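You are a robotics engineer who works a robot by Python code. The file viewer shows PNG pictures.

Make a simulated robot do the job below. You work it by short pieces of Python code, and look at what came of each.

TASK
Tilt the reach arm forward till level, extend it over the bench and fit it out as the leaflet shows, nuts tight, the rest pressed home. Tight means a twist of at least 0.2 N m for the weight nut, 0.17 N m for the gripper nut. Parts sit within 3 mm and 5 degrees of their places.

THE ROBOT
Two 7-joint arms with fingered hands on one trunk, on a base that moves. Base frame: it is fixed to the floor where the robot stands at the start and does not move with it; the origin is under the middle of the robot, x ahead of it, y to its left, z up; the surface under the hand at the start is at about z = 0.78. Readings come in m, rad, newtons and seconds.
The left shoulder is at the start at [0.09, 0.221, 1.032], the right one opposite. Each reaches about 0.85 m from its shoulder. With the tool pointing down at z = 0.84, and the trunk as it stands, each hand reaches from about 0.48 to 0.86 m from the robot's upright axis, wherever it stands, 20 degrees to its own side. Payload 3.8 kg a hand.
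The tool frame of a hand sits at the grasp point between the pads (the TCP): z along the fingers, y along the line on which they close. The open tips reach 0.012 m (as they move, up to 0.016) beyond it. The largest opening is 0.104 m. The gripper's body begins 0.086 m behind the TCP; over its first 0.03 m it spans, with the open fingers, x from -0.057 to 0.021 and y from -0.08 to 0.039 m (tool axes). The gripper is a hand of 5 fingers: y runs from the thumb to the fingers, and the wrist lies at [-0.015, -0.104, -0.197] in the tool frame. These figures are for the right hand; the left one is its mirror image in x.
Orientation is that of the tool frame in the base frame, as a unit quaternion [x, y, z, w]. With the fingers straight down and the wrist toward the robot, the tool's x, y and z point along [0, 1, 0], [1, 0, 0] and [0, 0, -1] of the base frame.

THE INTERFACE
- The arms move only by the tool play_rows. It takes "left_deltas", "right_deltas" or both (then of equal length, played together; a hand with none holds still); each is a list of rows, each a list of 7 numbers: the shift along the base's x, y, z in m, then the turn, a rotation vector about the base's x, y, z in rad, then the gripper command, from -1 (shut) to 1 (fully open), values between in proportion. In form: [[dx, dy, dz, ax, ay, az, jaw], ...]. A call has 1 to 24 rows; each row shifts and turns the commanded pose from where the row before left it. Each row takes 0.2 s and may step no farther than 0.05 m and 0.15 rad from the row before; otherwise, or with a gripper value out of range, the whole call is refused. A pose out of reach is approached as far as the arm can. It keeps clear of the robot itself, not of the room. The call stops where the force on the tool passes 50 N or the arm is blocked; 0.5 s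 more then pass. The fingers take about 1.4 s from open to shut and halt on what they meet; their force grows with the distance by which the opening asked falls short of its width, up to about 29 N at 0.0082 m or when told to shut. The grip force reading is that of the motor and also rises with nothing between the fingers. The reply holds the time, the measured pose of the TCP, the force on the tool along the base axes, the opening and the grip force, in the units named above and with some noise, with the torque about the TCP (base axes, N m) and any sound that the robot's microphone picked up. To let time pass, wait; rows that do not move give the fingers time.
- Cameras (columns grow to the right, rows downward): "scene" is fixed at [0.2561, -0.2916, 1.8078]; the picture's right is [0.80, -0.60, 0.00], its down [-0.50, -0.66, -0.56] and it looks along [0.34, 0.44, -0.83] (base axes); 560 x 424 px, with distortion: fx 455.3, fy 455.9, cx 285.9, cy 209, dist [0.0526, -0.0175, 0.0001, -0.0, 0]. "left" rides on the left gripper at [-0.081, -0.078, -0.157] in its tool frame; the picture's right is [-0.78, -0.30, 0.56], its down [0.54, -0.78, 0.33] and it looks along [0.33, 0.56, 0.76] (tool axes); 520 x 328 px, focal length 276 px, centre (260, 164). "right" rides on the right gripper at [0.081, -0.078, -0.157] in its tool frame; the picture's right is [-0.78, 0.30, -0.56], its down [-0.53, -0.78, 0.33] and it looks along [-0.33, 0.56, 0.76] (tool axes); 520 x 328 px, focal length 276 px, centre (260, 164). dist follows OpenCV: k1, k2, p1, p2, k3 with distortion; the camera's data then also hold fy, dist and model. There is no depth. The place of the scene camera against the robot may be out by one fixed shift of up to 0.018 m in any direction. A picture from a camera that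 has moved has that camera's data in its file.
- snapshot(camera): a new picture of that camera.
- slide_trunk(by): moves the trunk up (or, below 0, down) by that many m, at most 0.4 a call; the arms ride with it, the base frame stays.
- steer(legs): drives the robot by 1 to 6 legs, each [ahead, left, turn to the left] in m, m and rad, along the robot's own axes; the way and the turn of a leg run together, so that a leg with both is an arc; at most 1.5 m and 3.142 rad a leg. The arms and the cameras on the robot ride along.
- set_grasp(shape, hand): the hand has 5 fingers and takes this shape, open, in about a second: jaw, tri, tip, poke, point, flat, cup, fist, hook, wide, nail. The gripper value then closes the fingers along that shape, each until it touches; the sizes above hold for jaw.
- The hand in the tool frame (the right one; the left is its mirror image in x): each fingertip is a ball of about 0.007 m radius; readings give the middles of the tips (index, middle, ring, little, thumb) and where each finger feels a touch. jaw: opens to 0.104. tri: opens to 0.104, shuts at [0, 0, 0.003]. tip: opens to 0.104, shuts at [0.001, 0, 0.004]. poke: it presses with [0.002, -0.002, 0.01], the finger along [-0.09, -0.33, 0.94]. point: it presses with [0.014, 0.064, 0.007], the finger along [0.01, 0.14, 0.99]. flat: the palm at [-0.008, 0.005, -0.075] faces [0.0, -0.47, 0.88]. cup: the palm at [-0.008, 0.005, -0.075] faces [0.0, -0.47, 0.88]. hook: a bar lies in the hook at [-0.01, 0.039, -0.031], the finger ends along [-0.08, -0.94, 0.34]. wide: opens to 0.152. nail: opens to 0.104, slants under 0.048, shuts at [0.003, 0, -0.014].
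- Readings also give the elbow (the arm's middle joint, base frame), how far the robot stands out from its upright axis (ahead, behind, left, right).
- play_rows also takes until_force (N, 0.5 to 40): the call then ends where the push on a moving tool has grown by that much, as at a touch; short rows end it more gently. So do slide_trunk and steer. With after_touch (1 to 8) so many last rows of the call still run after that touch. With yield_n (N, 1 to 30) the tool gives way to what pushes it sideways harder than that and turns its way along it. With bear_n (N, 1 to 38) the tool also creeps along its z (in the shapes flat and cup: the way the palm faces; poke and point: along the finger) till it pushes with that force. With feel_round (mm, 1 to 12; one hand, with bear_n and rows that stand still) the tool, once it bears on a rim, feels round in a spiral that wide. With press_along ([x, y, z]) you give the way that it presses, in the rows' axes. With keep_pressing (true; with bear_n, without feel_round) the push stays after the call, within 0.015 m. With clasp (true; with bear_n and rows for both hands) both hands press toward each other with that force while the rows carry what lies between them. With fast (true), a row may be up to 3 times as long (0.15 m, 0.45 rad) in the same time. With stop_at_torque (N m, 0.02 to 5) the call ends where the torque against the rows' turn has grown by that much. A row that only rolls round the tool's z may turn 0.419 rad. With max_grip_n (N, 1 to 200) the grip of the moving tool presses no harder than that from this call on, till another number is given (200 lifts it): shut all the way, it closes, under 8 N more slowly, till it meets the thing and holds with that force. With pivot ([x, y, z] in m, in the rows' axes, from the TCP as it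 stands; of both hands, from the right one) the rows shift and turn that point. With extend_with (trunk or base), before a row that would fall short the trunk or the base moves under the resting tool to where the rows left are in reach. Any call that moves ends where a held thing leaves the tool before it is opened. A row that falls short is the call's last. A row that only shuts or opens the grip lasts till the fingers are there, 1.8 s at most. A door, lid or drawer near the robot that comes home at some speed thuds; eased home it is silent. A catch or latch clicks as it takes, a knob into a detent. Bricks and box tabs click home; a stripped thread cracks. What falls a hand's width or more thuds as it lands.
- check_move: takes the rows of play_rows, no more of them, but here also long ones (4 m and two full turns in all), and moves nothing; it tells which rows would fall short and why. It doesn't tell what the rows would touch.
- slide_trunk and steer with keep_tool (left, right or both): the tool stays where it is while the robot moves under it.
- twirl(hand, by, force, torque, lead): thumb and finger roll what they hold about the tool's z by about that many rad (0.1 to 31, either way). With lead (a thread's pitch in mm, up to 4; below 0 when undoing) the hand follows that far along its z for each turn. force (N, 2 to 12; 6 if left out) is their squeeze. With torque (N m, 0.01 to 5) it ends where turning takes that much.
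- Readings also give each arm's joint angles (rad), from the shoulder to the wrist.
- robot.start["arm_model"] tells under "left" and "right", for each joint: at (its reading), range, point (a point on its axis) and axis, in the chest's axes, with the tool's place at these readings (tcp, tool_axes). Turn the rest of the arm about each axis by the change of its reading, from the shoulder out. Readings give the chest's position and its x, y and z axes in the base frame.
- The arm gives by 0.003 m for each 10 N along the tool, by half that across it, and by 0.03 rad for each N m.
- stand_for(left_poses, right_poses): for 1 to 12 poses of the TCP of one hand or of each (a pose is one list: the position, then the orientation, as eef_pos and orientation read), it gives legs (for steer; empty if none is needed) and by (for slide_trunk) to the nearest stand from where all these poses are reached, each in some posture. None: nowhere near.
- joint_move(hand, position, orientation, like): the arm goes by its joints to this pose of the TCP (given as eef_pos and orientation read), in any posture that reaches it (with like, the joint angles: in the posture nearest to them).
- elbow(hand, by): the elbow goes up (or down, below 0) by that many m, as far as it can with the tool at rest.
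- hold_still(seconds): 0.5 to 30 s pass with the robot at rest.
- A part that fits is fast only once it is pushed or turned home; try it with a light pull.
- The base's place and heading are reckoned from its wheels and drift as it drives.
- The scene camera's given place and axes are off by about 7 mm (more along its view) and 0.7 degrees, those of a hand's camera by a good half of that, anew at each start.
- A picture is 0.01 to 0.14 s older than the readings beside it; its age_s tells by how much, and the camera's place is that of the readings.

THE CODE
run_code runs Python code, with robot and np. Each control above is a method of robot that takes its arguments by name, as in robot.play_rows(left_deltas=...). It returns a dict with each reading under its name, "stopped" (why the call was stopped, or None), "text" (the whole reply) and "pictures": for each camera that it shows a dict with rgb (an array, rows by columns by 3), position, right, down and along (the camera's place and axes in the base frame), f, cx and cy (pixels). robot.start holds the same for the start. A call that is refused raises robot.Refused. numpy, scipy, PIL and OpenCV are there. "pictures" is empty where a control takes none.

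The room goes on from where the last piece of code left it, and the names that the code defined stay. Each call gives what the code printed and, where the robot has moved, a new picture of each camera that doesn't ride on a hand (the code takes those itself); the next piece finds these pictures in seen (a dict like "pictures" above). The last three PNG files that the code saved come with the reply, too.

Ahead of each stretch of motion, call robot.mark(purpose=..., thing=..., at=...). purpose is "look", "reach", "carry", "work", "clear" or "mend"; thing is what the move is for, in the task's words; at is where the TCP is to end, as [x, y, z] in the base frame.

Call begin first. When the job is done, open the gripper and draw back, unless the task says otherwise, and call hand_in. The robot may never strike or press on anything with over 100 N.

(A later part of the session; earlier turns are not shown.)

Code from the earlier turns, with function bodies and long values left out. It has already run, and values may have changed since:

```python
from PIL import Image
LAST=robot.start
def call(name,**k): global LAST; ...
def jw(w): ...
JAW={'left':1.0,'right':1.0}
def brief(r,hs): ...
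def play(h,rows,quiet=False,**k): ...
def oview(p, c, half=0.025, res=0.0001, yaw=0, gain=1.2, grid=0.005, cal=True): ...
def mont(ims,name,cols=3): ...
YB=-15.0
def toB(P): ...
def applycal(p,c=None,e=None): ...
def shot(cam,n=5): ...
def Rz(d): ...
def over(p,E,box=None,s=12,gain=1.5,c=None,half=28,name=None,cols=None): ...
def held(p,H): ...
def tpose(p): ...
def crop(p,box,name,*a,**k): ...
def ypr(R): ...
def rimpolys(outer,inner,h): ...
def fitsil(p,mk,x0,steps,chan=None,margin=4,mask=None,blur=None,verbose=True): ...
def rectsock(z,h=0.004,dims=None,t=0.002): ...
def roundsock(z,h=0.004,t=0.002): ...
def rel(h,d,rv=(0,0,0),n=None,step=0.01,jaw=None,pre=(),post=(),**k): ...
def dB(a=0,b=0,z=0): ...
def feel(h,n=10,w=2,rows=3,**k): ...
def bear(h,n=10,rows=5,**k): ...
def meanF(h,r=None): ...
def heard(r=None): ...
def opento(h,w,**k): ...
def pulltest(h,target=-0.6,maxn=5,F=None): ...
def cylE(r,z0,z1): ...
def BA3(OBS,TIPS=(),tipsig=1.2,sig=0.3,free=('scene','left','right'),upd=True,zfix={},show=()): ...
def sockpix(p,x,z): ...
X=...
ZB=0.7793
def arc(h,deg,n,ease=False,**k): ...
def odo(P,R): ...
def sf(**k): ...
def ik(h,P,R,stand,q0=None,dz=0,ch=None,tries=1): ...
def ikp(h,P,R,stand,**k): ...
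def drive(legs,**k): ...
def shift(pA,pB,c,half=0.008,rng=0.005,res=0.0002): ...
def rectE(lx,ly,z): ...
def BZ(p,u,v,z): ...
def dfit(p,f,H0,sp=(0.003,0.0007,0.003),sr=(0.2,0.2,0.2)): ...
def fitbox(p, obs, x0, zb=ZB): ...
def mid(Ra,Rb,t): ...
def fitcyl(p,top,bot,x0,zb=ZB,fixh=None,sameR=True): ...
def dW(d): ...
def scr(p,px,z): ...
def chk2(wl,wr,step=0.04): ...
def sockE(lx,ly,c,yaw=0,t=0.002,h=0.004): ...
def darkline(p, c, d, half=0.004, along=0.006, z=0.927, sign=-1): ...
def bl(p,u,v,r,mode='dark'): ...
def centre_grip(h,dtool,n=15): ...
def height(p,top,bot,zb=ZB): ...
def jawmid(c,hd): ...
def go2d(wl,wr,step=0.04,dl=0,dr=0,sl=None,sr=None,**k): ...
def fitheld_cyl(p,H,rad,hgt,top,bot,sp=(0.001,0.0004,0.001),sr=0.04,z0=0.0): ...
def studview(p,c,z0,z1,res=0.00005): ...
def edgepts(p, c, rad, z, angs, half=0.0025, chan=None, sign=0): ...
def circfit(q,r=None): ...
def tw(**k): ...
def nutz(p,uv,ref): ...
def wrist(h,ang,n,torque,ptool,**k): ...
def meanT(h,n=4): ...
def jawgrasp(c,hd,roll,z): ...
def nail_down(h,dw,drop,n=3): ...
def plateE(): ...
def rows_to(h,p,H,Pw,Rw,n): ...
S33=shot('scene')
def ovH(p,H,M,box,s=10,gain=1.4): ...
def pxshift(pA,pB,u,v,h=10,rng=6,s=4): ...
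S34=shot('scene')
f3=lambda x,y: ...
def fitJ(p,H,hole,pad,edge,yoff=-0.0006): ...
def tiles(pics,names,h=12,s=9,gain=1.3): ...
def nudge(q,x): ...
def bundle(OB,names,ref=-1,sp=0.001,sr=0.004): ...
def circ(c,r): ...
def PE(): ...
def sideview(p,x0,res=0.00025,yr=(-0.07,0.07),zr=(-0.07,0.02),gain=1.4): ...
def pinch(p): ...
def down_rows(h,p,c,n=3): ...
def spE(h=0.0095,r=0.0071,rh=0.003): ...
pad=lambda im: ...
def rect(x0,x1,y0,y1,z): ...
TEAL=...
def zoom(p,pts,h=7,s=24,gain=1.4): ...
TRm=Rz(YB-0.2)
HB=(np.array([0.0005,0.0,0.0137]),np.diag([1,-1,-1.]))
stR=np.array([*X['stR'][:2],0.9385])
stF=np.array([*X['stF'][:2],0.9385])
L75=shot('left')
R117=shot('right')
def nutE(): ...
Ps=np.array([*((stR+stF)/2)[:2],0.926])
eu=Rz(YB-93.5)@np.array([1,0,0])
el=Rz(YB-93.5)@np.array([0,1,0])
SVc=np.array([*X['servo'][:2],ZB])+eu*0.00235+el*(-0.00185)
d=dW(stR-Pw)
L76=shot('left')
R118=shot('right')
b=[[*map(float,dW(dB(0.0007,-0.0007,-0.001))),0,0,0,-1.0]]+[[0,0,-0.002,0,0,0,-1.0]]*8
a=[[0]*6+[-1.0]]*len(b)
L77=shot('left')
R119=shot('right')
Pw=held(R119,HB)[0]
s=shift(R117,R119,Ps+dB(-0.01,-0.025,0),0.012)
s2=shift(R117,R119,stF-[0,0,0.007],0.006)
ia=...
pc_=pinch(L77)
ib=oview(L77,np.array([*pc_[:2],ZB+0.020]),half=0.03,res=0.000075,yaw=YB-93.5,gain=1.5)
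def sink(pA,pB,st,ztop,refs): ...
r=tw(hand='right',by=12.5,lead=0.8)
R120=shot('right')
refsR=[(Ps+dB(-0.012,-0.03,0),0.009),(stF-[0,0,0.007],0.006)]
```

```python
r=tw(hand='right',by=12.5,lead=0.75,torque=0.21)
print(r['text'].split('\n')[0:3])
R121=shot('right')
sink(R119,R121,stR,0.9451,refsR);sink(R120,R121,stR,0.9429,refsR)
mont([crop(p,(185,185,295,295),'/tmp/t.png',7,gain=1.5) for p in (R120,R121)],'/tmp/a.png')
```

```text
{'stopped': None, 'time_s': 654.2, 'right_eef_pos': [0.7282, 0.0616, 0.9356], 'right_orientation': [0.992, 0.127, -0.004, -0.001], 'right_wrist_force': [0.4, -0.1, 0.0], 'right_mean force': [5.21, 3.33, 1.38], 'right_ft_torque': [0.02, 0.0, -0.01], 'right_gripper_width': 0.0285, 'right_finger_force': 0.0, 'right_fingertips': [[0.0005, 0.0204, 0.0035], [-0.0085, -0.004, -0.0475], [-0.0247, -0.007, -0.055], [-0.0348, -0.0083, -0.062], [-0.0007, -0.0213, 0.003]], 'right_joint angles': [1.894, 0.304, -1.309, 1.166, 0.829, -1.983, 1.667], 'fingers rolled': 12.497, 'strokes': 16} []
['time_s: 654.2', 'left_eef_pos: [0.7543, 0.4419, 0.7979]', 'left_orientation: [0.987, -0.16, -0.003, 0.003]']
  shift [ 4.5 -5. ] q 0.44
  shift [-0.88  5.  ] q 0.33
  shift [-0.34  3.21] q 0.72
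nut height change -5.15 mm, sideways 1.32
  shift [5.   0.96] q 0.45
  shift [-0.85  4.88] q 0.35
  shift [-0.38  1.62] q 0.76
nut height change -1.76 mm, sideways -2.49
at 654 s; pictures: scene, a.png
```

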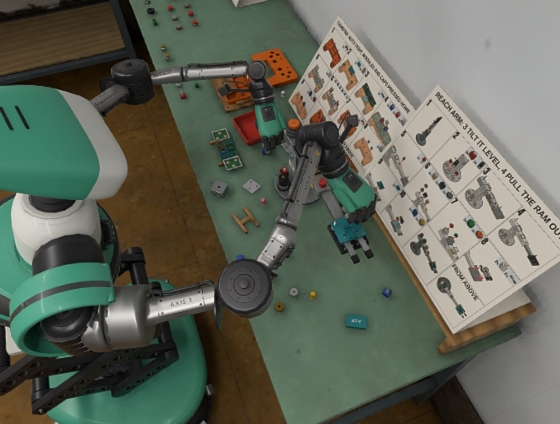

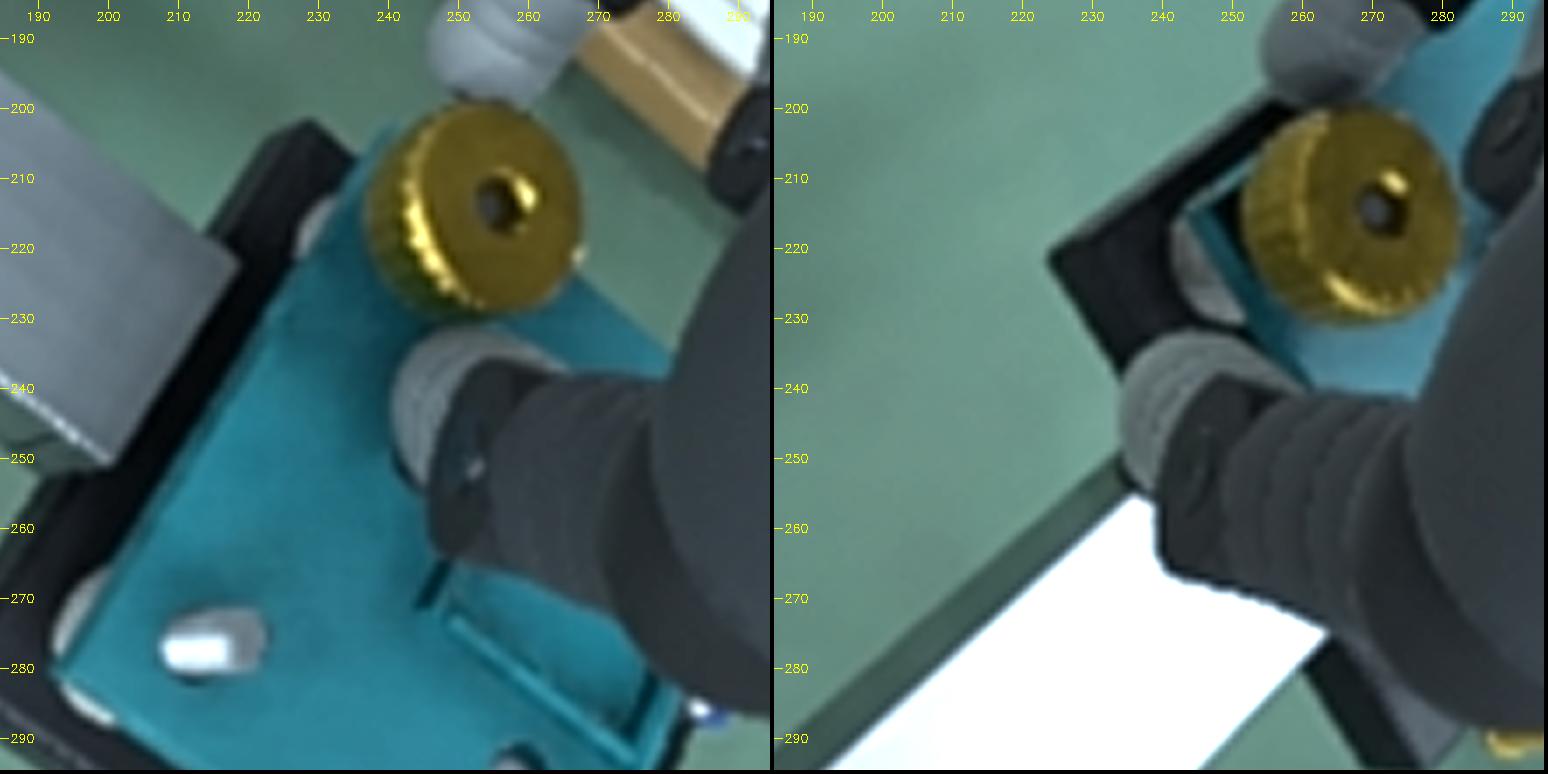

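```python
print(r['text'])
t,R_=tpose(R121);print(toB(t),ypr(R_))
im=over(R121,[circ(stR,0.0025),circ(stF,0.0025)]+[e+np.array([*stR[:2],0.926]) for e in nutE()]+[e@TRm.T+Ps for e in TEAL],box=(200,150,330,280),s=7,gain=1.4)
im2=crop(R121,(0,0,520,328),'/tmp/t.png',2,gain=1.3)
mont([im,im2],'/tmp/a.png')
```

```text
time_s: 654.2
left_eef_pos: [0.7543, 0.4419, 0.7979]
left_orientation: [0.987, -0.16, -0.003, 0.003]
left_wrist_force: [0.0, 0.7, -0.4]
left_mean force: [0.16, -0.11, 0.22]
left_ft_torque: [0.0, 0.01, -0.03]
left_gripper_width: 0.0097
left_finger_force: 9.6
left_shape: tip
left_fingertips: [[-0.0012, 0.0118, 0.0038], [0.0074, -0.0031, -0.0586], [0.025, -0.0035, -0.0644], [0.0375, -0.0052, -0.0711], [-0.0013, -0.0125, 0.0037]]
left_touch: [[-0.0008, 0.0075, 0.0041], -, -, -, [-0.0013, -0.0061, 0.003]]
left_joint angles: [1.562, 0.853, -1.21, 1.258, 1.969, -1.44, -1.278]
left_elbow: [0.5214, 0.7071, 0.9803]
right_eef_pos: [0.7282, 0.0616, 0.9356]
right_orientation: [0.992, 0.127, -0.004, -0.001]
right_wrist_force: [0.4, -0.1, 0.0]
right_mean force: [5.21, 3.33, 1.38]
right_ft_torque: [0.02, 0.0, -0.01]
right_gripper_width: 0.0285
right_finger_force: 0.0
right_shape: tip
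right_fingertips: [[0.0005, 0.0204, 0.0035], [-0.0085, -0.004, -0.0475], [-0.0247, -0.007, -0.055], [-0.0348, -0.0083, -0.062], [-0.0007, -0.0213, 0.003]]
right_joint angles: [1.894, 0.304, -1.309, 1.166, 0.829, -1.983, 1.667]
right_elbow: [0.4113, 0.0094, 1.0484]
trunk travel left (down, up): [-0.125, 0.332]
robot x, y, heading: [0.1192, 0.3845, -0.273]
stands out: [0.712, 0.375, 0.493, 0.357]
chest position: [0.1704, 0.3684, 1.0431]
chest axes: [[0.9236, -0.2587, -0.2829], [0.2697, 0.9629, 0.0], [0.2724, -0.0763, 0.9591]]
fingers rolled: 12.497
strokes: 16
[ 0.03038303 -0.2314822   0.93558046] [-60.1  -0.2  -0.4]
at 654 s; pictures: none, as the robot has not moved
```

```python
im=over(R121,[circ(stR,0.0025),circ(stF,0.0025)]+[e+np.array([*stR[:2],0.926]) for e in nutE()]+[e@TRm.T+Ps for e in TEAL],box=(200,150,330,280),s=7,gain=1.4)
im2=crop(R121,(0,0,520,328),'/tmp/t.png',2,gain=1.3)
H_=max(im.shape[0],im2.shape[0]);padh=lambda a:np.pad(a,((0,H_-a.shape[0]),(0,0),(0,0)))
Image.fromarray(np.concatenate([padh(im),padh(im2)],1)).save('/tmp/c1.png')
```

```text
at 654 s; pictures: c1.png
```

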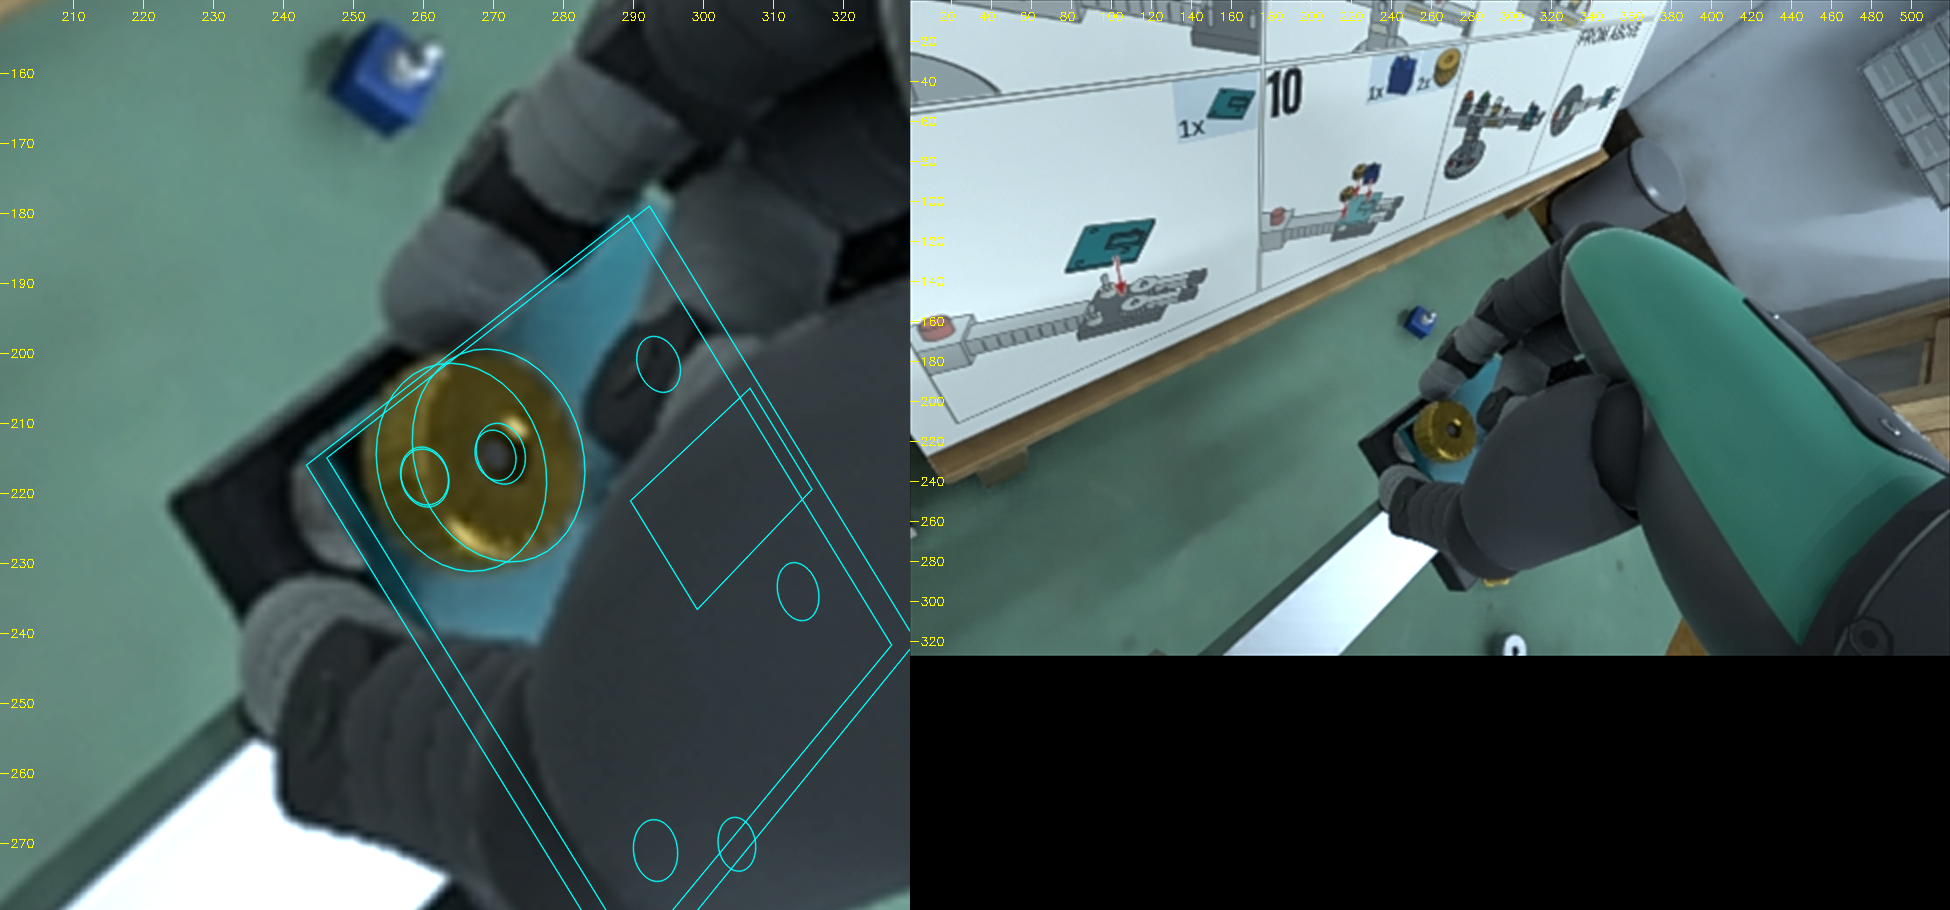

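```python
t,R_=tpose(R121);ax=t+R_@np.array([0.0005,0,0.0035])
d=stR-ax;zraw=LAST['right_eef_pos'][2];d[2]=0.9400-zraw;print(np.round(toB(stR)-toB(ax),4),d[2])
dd=dW(d);j=jw(0.029)
rows=[[0,0,float(dd[2]),0,0,0,j],[float(dd[0]),float(dd[1]),0,0,0,0,j]]+[[0,0,0,0,0,float(np.radians(75)/4),j]]*4
r=play('right',rows)
R122=shot('right')
t,R_=tpose(R122);print(toB(t),ypr(R_),R122['tips'][[0,4]])
s=np.mean([shift(R119,R122,c_,h_) for c_,h_ in refsR],0);sink(R119,R122,stR,0.9451,refsR)
a=over(R122,[circ(stF+dB(*s,0),0.0025)]+[e+np.array([*stR[:2],0.926])+dB(*s,0) for e in nutE()]+[e@TRm.T+Ps+dB(*s,0) for e in TEAL],box=(185,185,295,295),s=7,gain=1.4)
pc_=pinch(R122);b=oview(R122,np.array([*pc_[:2],0.9394]),half=0.03,res=0.000078,yaw=YB+15,gain=1.4)
mont([a,b],'/tmp/a.png')
```

```text
[-0.0051 -0.0076  0.0064] 0.0043999999999999595
right p [0.7212 0.0527 0.9418] F [0.0, 0.1, 2.0] T [0.01, 0.04, -0.02] w 0.03 gf 0.0 q [1.815, 0.71, -1.204, 1.51, 1.199, -1.344, 0.503]
stopped: None | time_s: 656.5 | left_touch: [[-0.0011, 0.007, 0.0042], -, -, -, [-0.0006, -0.0058, 0.0029]] | right_touch: [-, -, -, -, [0.0042, -0.0266, 0.0126]] | right joints allow a turn about the tool's z of: [1.92, -1.396]
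[ 0.02483902 -0.24159082  0.93986702] [14.7 -0.3 -0.4] [[ 0.0002  0.0221  0.0039]
 [ 0.0003 -0.0226  0.0027]]
  shift [-0.78  0.06] q 0.88
  shift [-0.76 -0.38] q 0.97
  shift [-0.78  0.06] q 0.88
  shift [-0.76 -0.38] q 0.97
  shift [-3.25  1.37] q 0.86
nut height change -4.12 mm, sideways -0.23
at 656 s; pictures: scene, a.png
```

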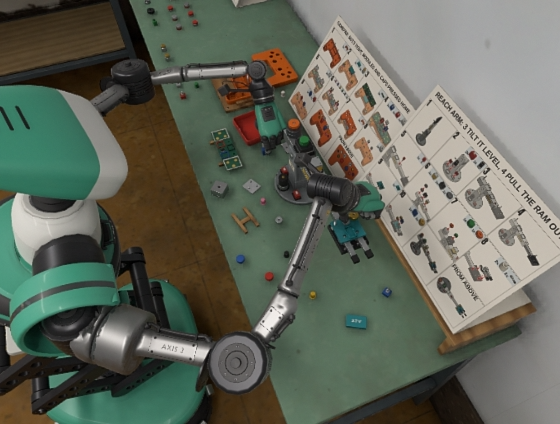

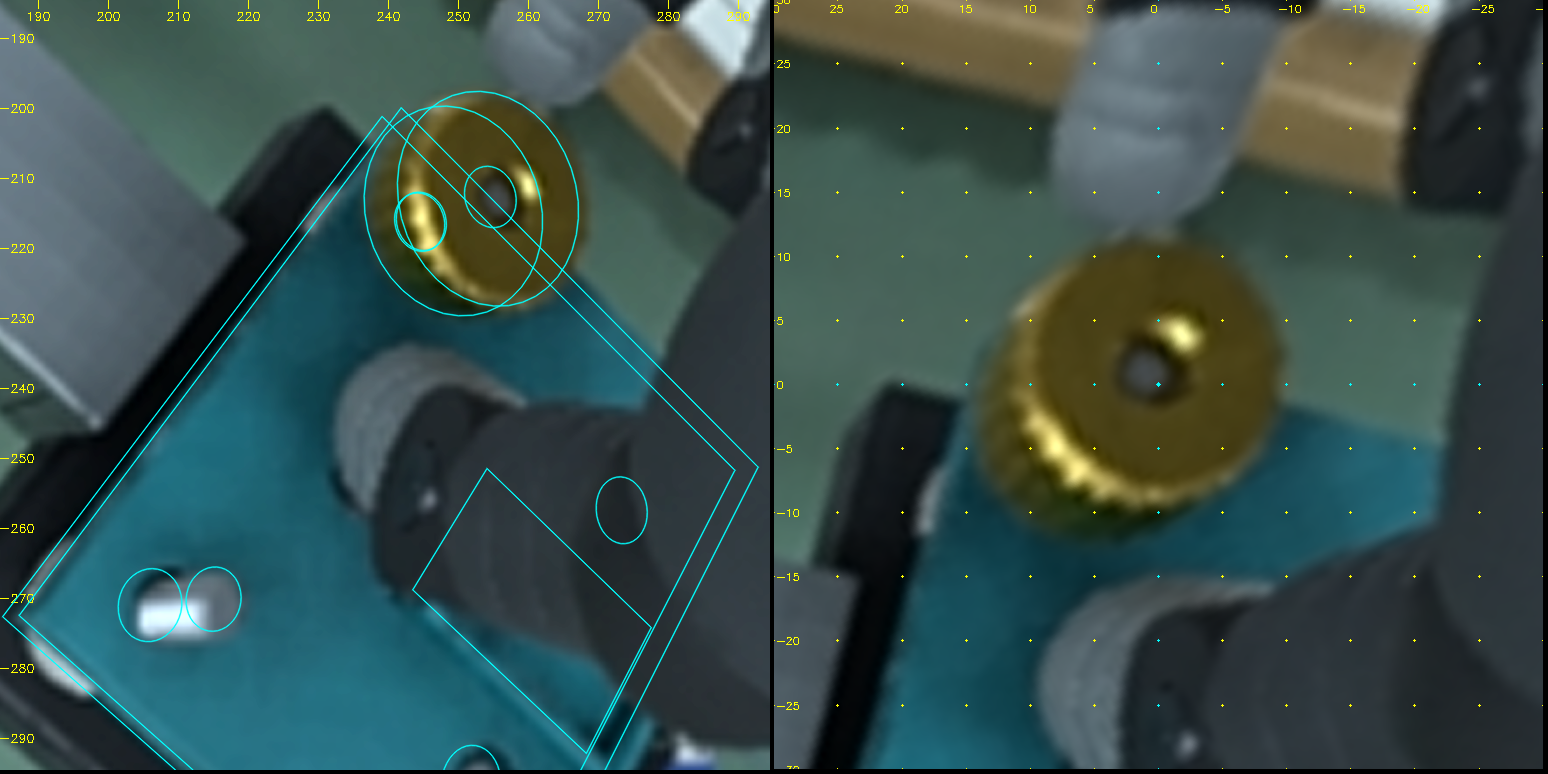

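```python
d=dW(Rz(YB+15)@np.array([0.0006,0.0003,0.0012]))
r=play('right',[[*map(float,d),0,0,0,JAW['right']],[0]*6+[-1],[0]*6+[-1],[0]*6+[-1]],max_grip_n=28)
r=call('hold_still',seconds=0.5);print(r['right_finger_force'],r['right_gripper_width'],r['right_touch'],r['right_ft_torque'],r['right_mean force'],r['right_fingertips'][0],r['right_fingertips'][4])
R123=shot('right')
pc_=pinch(R123);b=oview(R123,np.array([*pc_[:2],0.941]),half=0.03,res=0.000078,yaw=YB+15,gain=1.4);Image.fromarray(b).save('/tmp/a.png')
```

```text
right p [0.7233 0.0514 0.9392] F [0.6, -3.8, 1.7] T [0.0, -0.02, 0.01] w 0.0117 gf 28.2 q [1.815, 0.709, -1.203, 1.504, 1.201, -1.34, 0.49]
stopped: None | time_s: 658.5 | left_mean force: [-0.03, 0.0, -0.04] | left_touch: [[-0.0006, 0.0081, 0.0038], -, -, -, [-0.0017, -0.0064, 0.003]] | right_mean force: [0.98, -2.7, 0.25] | right_touch: [[0.0009, 0.009, 0.0039], -, -, -, [-0.0017, -0.0088, 0.002]] | right joints allow a turn about the tool's z of: [1.92, -1.396]
27.9 0.0113 [[0.0018, 0.0094, 0.004], None, None, None, [-0.0009, -0.0081, 0.0016]] [-0.04, -0.05, 0.02] [1.06, -4.34, 0.78] [0.0015, 0.0118, 0.0038] [-0.0028, -0.0133, 0.0022]
at 659 s; pictures: scene, a.png
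```

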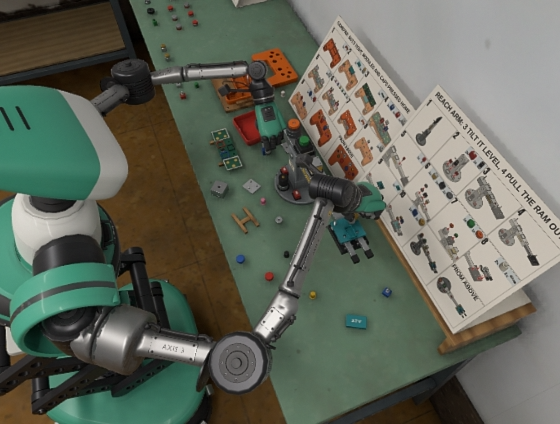

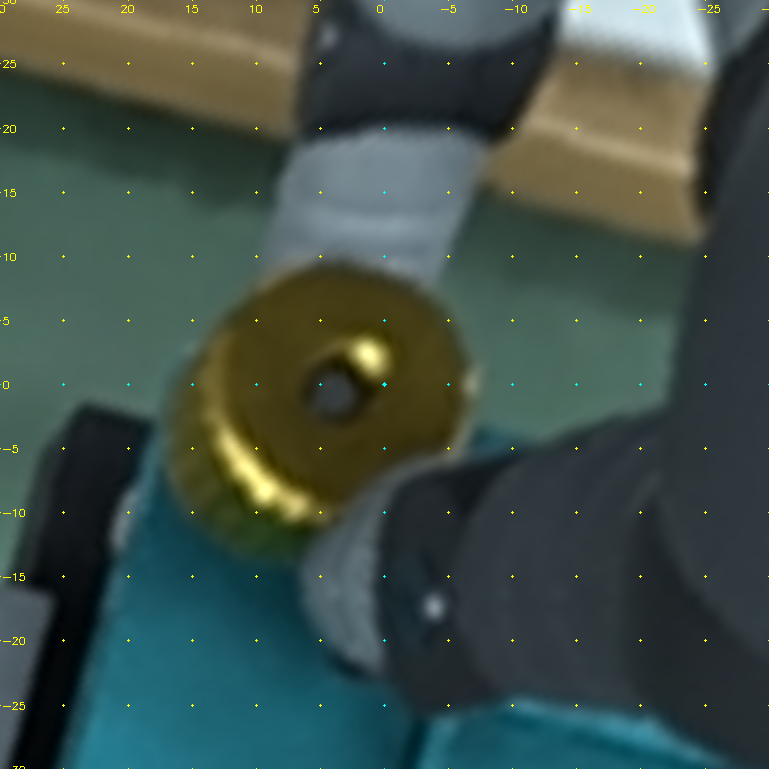

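```python
d=dW(Rz(YB+15)@np.array([0.0,0.0026,0.0005]))
r=play('right',[[0]*6+[jw(0.023)],[*map(float,d),0,0,0,jw(0.023)],[0]*6+[jw(0.023)]])
R124=shot('right')
pc_=pinch(R124);a=oview(R124,np.array([*pc_[:2],0.941]),half=0.03,res=0.000078,yaw=YB+15,gain=1.4);print(toB(pc_),R124['tips'][[0,4]])
Image.fromarray(a).save('/tmp/a.png')
```

```text
right p [0.7211 0.056  0.9403] F [-1.3, 0.5, 1.0] T [0.01, 0.02, -0.04] w 0.0211 gf 0.0 q [1.815, 0.703, -1.203, 1.508, 1.201, -1.347, 0.499]
stopped: None | time_s: 661.3 | left_touch: [[-0.0012, 0.0069, 0.0044], -, -, -, [-0.001, -0.0056, 0.0029]] | right_touch: [-, -, -, -, [0.0036, -0.023, 0.0118]] | right joints allow a turn about the tool's z of: [1.92, -1.396]
[ 0.02508916 -0.23676862  0.93754822] [[ 0.0005  0.0194  0.0051]
 [ 0.     -0.02    0.0029]]
at 661 s; pictures: scene, a.png
```

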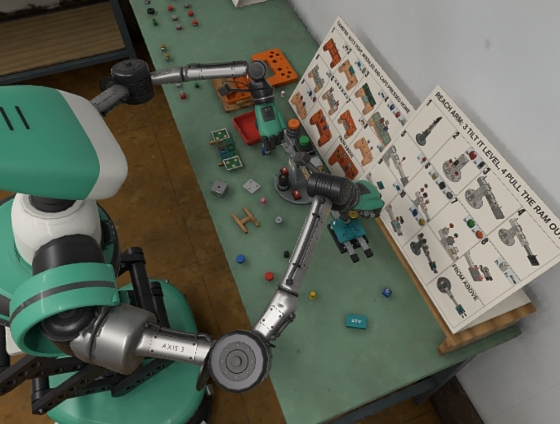

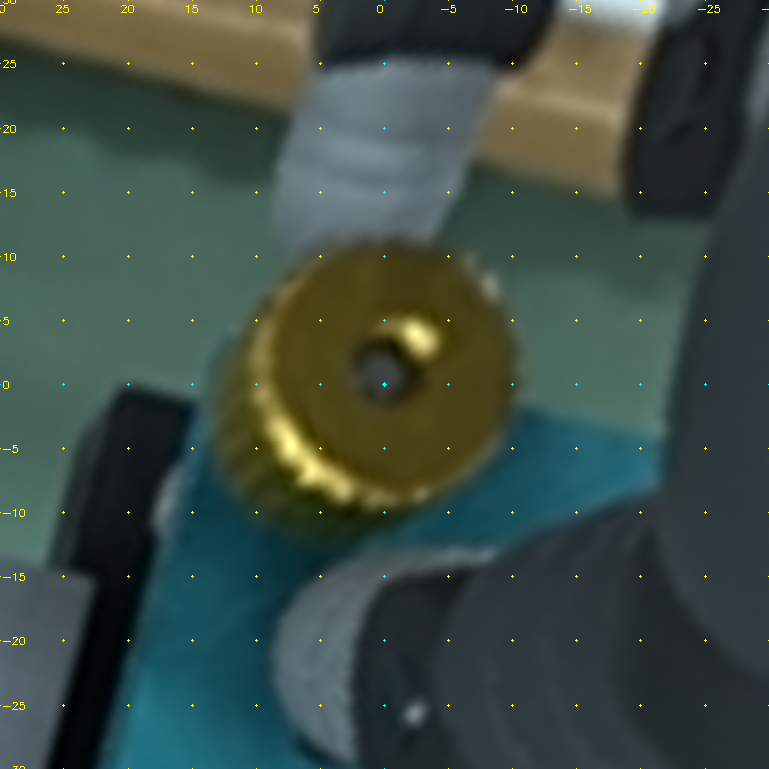

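```python
d=dW(Rz(YB+15)@np.array([0.0008,0.0002,0.0007]))
r=play('right',[[*map(float,d),0,0,0,JAW['right']],[0]*6+[-1],[0]*6+[-1],[0]*6+[-1]],max_grip_n=24)
print(r['right_ft_torque'],r['right_fingertips'][0],r['right_fingertips'][4])
R125=shot('right')
pc_=pinch(R125);b=oview(R125,np.array([*pc_[:2],0.941]),half=0.03,res=0.000078,yaw=YB+15,gain=1.4);Image.fromarray(b).save('/tmp/a.png')
```

```text
right p [0.7231 0.0558 0.9408] F [1.3, 0.2, 0.0] T [-0.01, -0.02, -0.06] w 0.0119 gf 23.7 q [1.815, 0.703, -1.203, 1.506, 1.199, -1.346, 0.499]
stopped: None | time_s: 663.0 | left_mean force: [-0.09, 0.1, -0.02] | left_touch: [[-0.0011, 0.0067, 0.0032], -, -, -, [-0.0011, -0.0068, 0.003]] | right_mean force: [1.26, -0.31, -0.04] | right_touch: [[0.0005, 0.0085, 0.0037], -, -, -, [0.0011, -0.01, 0.0033]] | right joints allow a turn about the tool's z of: [1.92, -1.396]
[-0.01, -0.02, -0.06] [-0.0001, 0.0124, 0.0041] [0.0012, -0.0161, 0.0032]
at 663 s; pictures: scene, a.png
```

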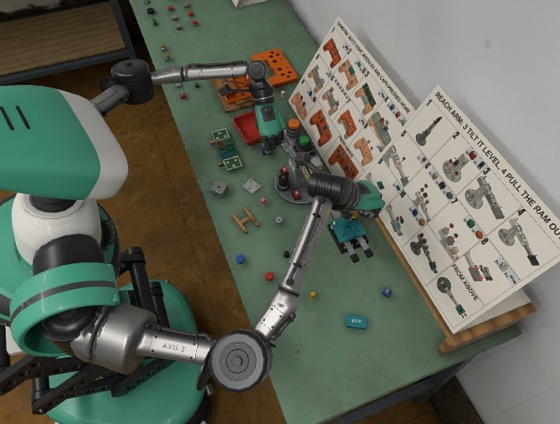

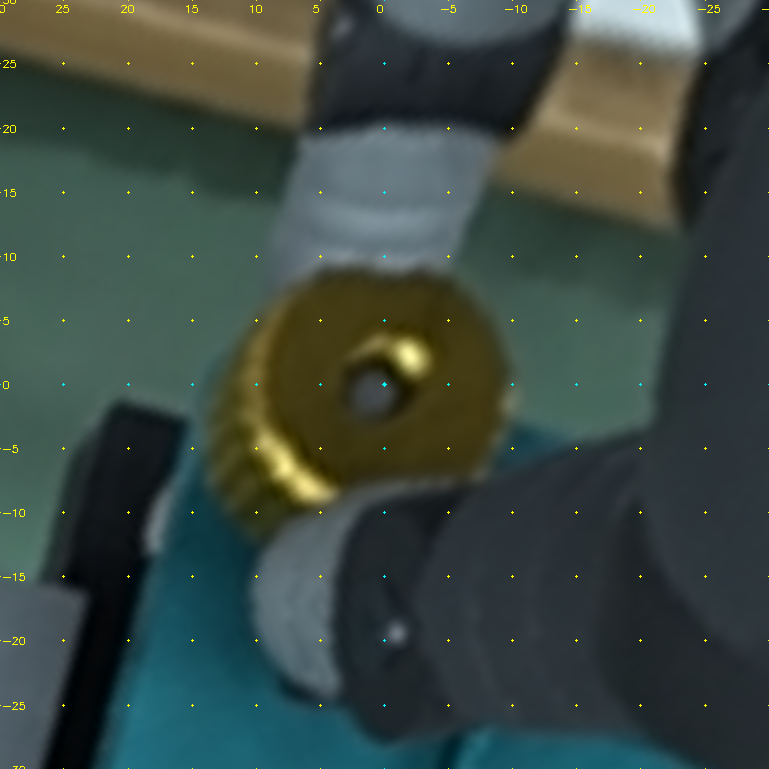

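```python
r=wrist('right',0.9,18,0.21,(0.0009,-0.0004,0.0035))
meanT('right',3)
print(LAST['right_touch'],LAST['right_mean force'],LAST['right_finger_force'])
R126=shot('right')
pc_=pinch(R126);b=oview(R126,np.array([*pc_[:2],0.941]),half=0.03,res=0.000078,yaw=YB+ypr(tpose(R126)[1])[0],gain=1.4);Image.fromarray(b).save('/tmp/a.png')
```

```text
right p [0.7258 0.0545 0.9406] F [13.6, -9.5, -0.2] T [-0.12, 0.13, 0.02] w 0.0105 gf 24.6 q [1.892, 0.485, -1.309, 1.407, 0.885, -1.784, 1.382]
stopped: None | time_s: 668.7 | left_touch: [[-0.0004, 0.007, 0.0046], -, -, -, [-0.0001, -0.0063, 0.0037]] | right_touch: [[-0.0005, 0.0064, 0.0032], -, -, -, -] | right joints allow a turn about the tool's z of: [1.047, -2.269]
turned 51.1 [0.0011, 0.0102, 0.0029] [0.0122, 0.0046, -0.0046] []
[0.03, -0.02, 0.01] 0.006666666666666665
[[0.0035, 0.0061, 0.0], None, None, None, None] [13.08, -9.53, -1.46] 24.2
at 670 s; pictures: scene, a.png
```

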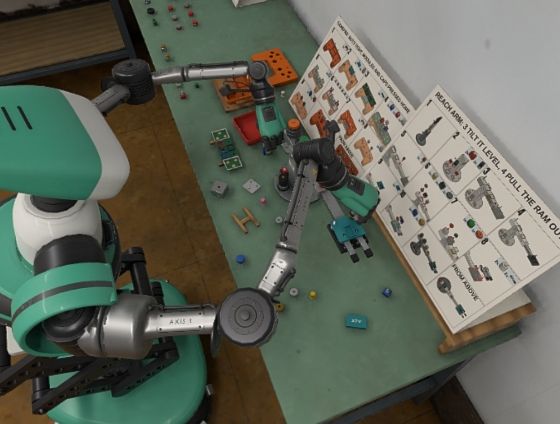

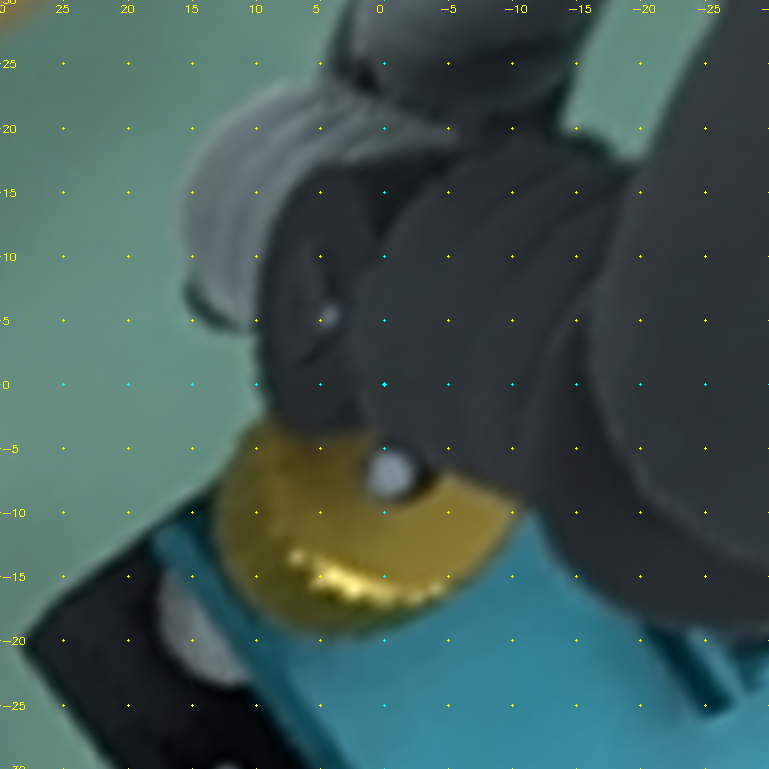

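```python
robot.mark(purpose='mend',thing='brass gripper nut',at=[float(v) for v in stR+[0,0,0.03]])
j=jw(0.032)
r=play('right',[[0]*6+[j],[0,0,0.004,0,0,0,j],[0,0,0.012,0,0,0,j],[0,0,0.014,0,0,0,j]])
R127=shot('right')
r=call('set_grasp',shape='nail',hand='right');JAW['right']=1.0
t,R_=tpose(R127);print(toB(t),ypr(R_))
a=over(R127,[circ(stF,0.0025)]+[e+np.array([*stR[:2],0.927]) for e in nutE()]+[e@TRm.T+Ps+[0,0,0.001] for e in TEAL],box=(195,170,315,290),s=7,gain=1.4)
Image.fromarray(a).save('/tmp/a.png')
```

```text
right p [0.7349 0.0472 0.9648] F [37.2, -16.3, -5.1] T [-0.14, -0.12, -0.39] w 0.0287 gf 0.0 q [1.936, 0.454, -1.285, 1.339, 0.883, -1.812, 1.351]
stopped: None | time_s: 673.0 | left_touch: [[-0.0013, 0.0074, 0.0042], -, -, -, [-0.0016, -0.0058, 0.0034]] | right_touch: [-, -, -, -, [0.0047, -0.0096, 0.0022]] | right joints allow a turn about the tool's z of: [1.047, -2.269]
[ 0.0401761  -0.24261353  0.96706028] [-37.7   0.3   0. ]
at 674 s; pictures: scene, a.png
```

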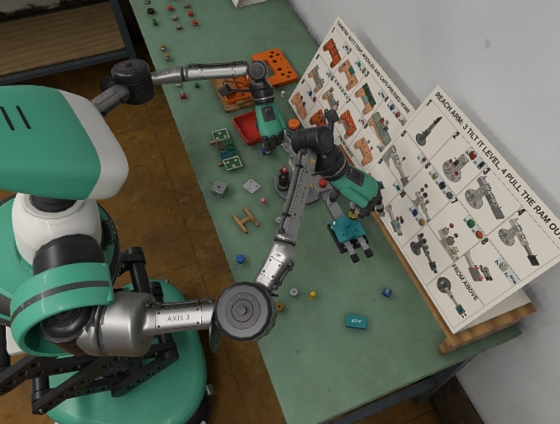

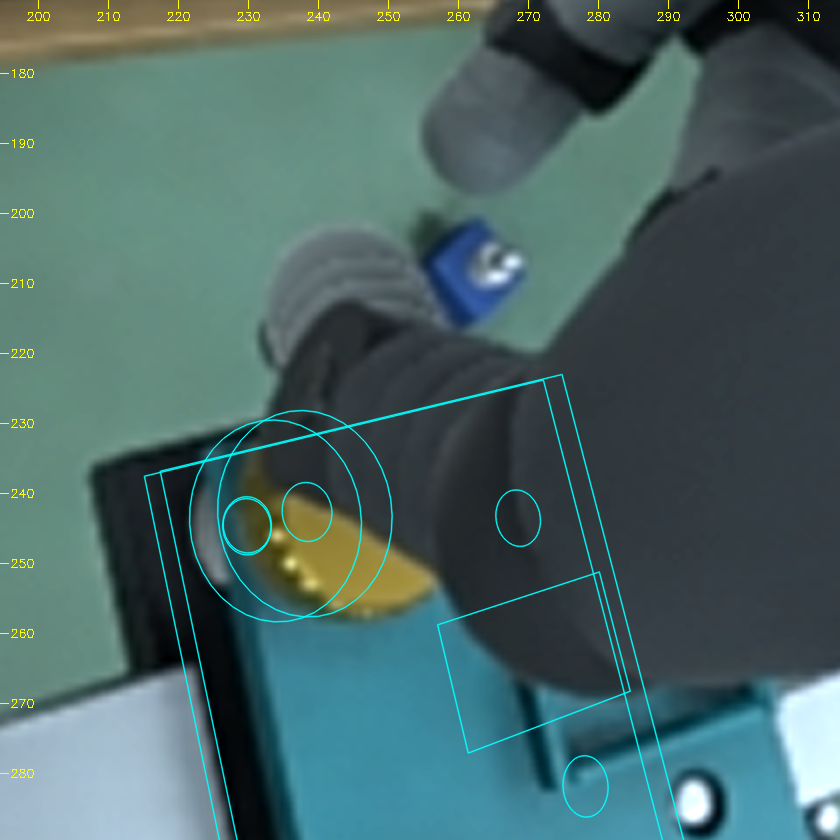

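```python
print(r['text'])
R128=shot('right');S36=shot('scene');L78=shot('left')
t,R_=tpose(R128);print(toB(t),ypr(R_))
a=over(R128,[circ(stF,0.0025)]+[e+np.array([*stR[:2],0.927]) for e in nutE()]+[e@TRm.T+Ps+[0,0,0.001] for e in TEAL],box=(195,160,335,300),s=6,gain=1.4)
b=crop(S36,(250,110,410,280),'/tmp/t.png',5,gain=1.3)
mont([a,b],'/tmp/a.png')
im=crop(R128,(0,0,520,328),'/tmp/t.png',3,gain=1.3);Image.fromarray(im).save('/tmp/b2.png')
```

```text
time_s: 673.9
left_eef_pos: [0.7554, 0.4421, 0.7982]
left_orientation: [0.987, -0.162, -0.003, 0.003]
left_wrist_force: [0.7, -0.1, -0.4]
left_ft_torque: [-0.03, 0.0, 0.01]
left_gripper_width: 0.0101
left_finger_force: 9.7
left_shape: tip
left_fingertips: [[-0.0012, 0.0118, 0.0038], [0.0074, -0.0031, -0.0586], [0.025, -0.0035, -0.0644], [0.0351, -0.0053, -0.0709], [-0.0001, -0.0117, 0.0018]]
left_touch: [[-0.0014, 0.0064, 0.0039], -, -, -, [-0.0021, -0.0056, 0.0028]]
left_joint angles: [1.562, 0.853, -1.21, 1.26, 1.969, -1.44, -1.278]
left_elbow: [0.522, 0.7064, 0.9809]
right_eef_pos: [0.7237, 0.0592, 0.9695]
right_orientation: [0.946, 0.325, -0.004, 0.0]
right_wrist_force: [-0.1, -0.4, 0.6]
right_ft_torque: [0.02, 0.03, -0.01]
right_gripper_width: 0.0987
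right_finger_force: 0.1
right_shape: nail
right_fingertips: [[0.0, 0.0583, 0.0016], [-0.0089, -0.0035, -0.0478], [-0.0253, -0.0076, -0.0559], [-0.0373, -0.0076, -0.0619], [0.0008, -0.059, 0.0022]]
right_joint angles: [1.936, 0.464, -1.278, 1.37, 0.904, -1.831, 1.346]
right_elbow: [0.3802, -0.0285, 1.0612]
trunk travel left (down, up): [-0.125, 0.332]
robot x, y, heading: [0.1191, 0.3845, -0.275]
stands out: [0.725, 0.375, 0.493, 0.402]
chest position: [0.1717, 0.3691, 1.0431]
chest axes: [[0.9233, -0.2587, -0.2838], [0.2698, 0.9629, 0.0001], [0.2732, -0.0766, 0.9589]]
[ 0.02653601 -0.23704858  0.97137283] [-36.6  -0.2  -0.4]
at 674 s; pictures: a.png, b2.png
```

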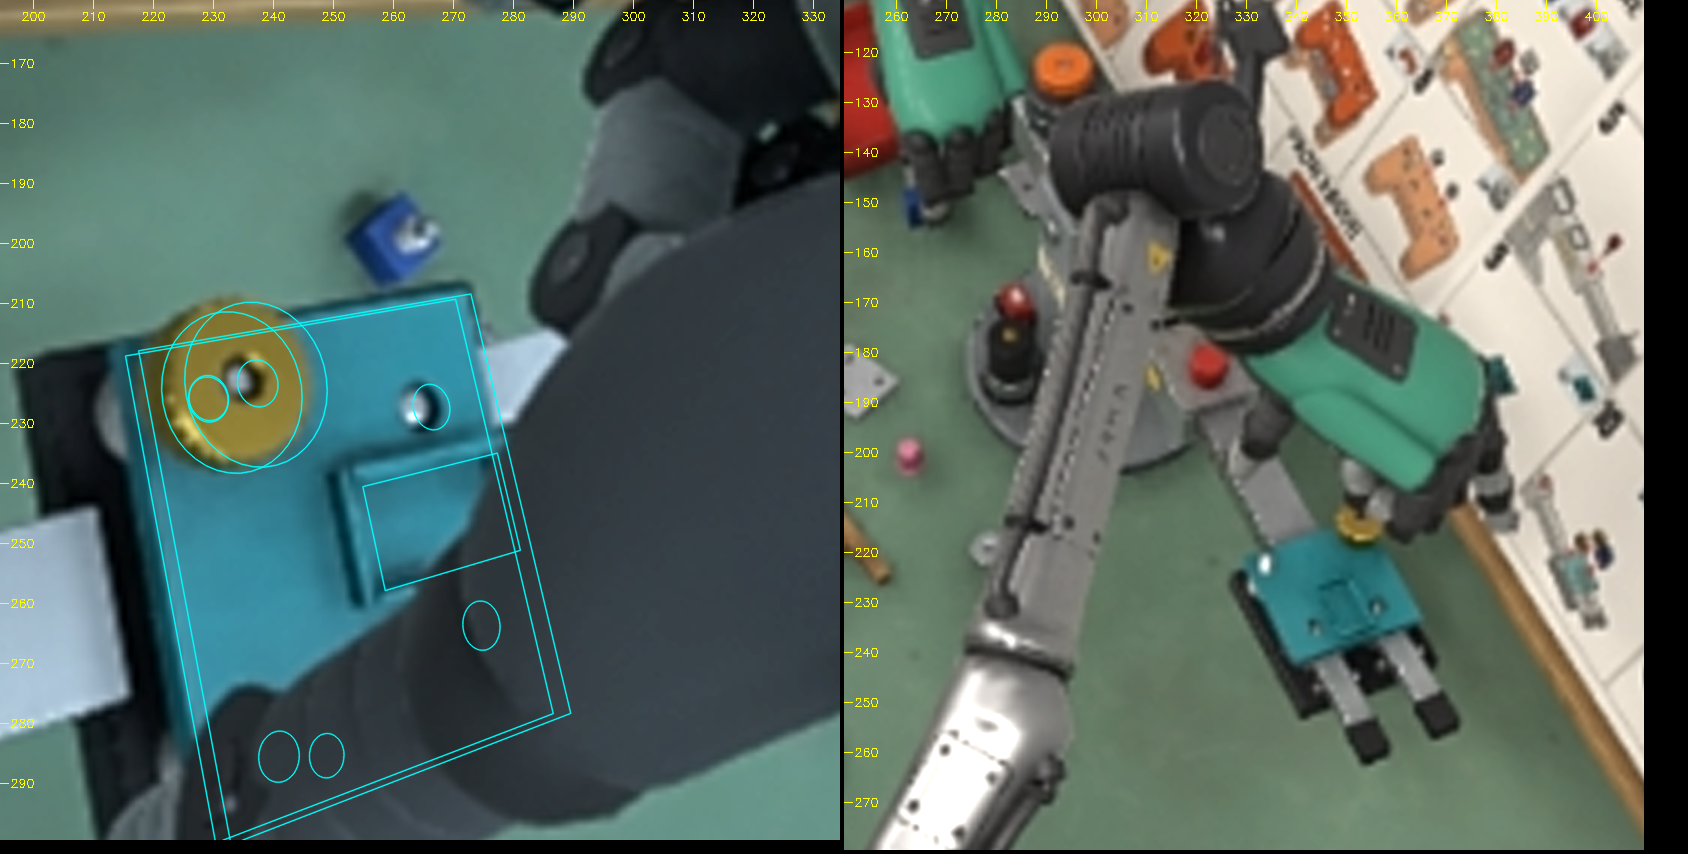

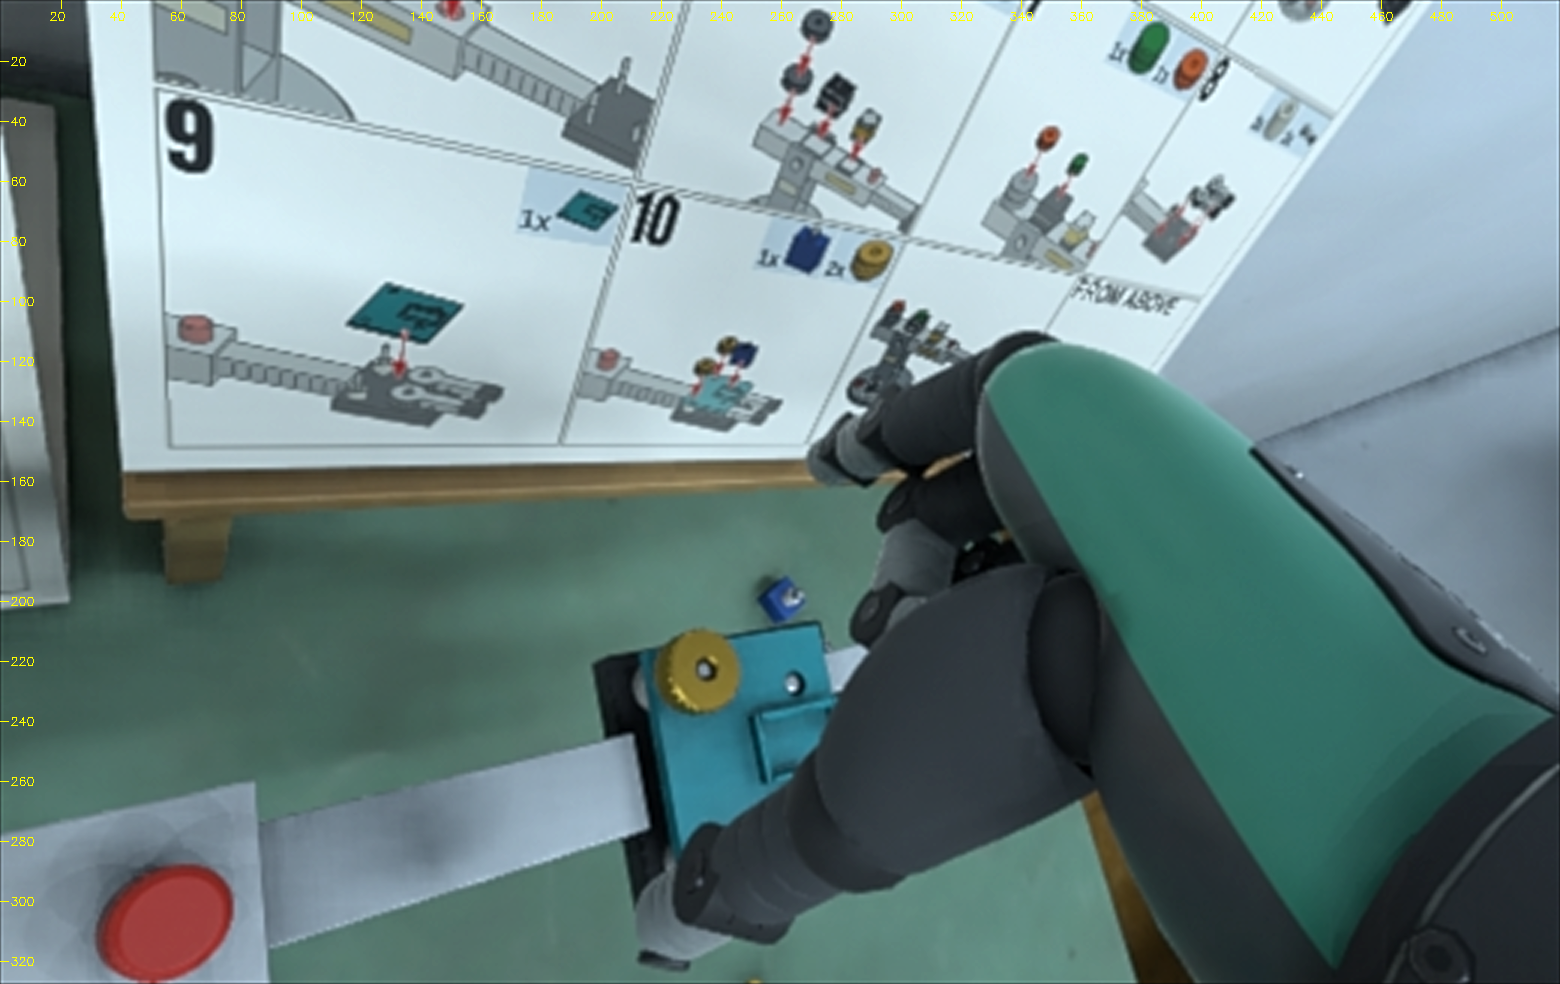

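```python
for nm,(u,v,h) in dict(pad1=(367,251,6),pin=(322,183,6),nut=(293,123,7),motor=(283,178,7),corner=(341,251,4),sw=(283,170,4)).items():
    print(nm,pxshift(S33,S36,u,v,h,rng=4,s=8),pxshift(S34,S36,u,v,h,rng=4,s=8))
mont([crop(p,(260,105,390,275),'/tmp/t.png',5,gain=1.3) for p in (S33,S36)],'/tmp/a.png')
print(pxshift(L77,L78,400,150,20),pxshift(L77,L78,272,207,8))
```

```text
pad1 (np.float64(-0.38), np.float64(-0.75), 0.98) (np.float64(-0.38), np.float64(-0.75), 0.98)
pin (np.float64(-0.25), np.float64(0.0), 0.67) (np.float64(-3.12), np.float64(-1.12), 0.1)
nut (np.float64(-0.12), np.float64(-0.12), 0.98) (np.float64(0.0), np.float64(0.0), 0.97)
motor (np.float64(-0.12), np.float64(0.0), 0.99) (np.float64(-0.25), np.float64(-0.12), 0.83)
corner (np.float64(-0.38), np.float64(-1.0), 0.97) (np.float64(-0.25), np.float64(-1.0), 0.96)
sw (np.float64(0.0), np.float64(0.0), 1.0) (np.float64(3.5), np.float64(2.0), 0.56)
(np.float64(0.75), np.float64(-0.25), 1.0) (np.float64(0.25), np.float64(-0.75), 0.99)
at 674 s; pictures: a.png
```

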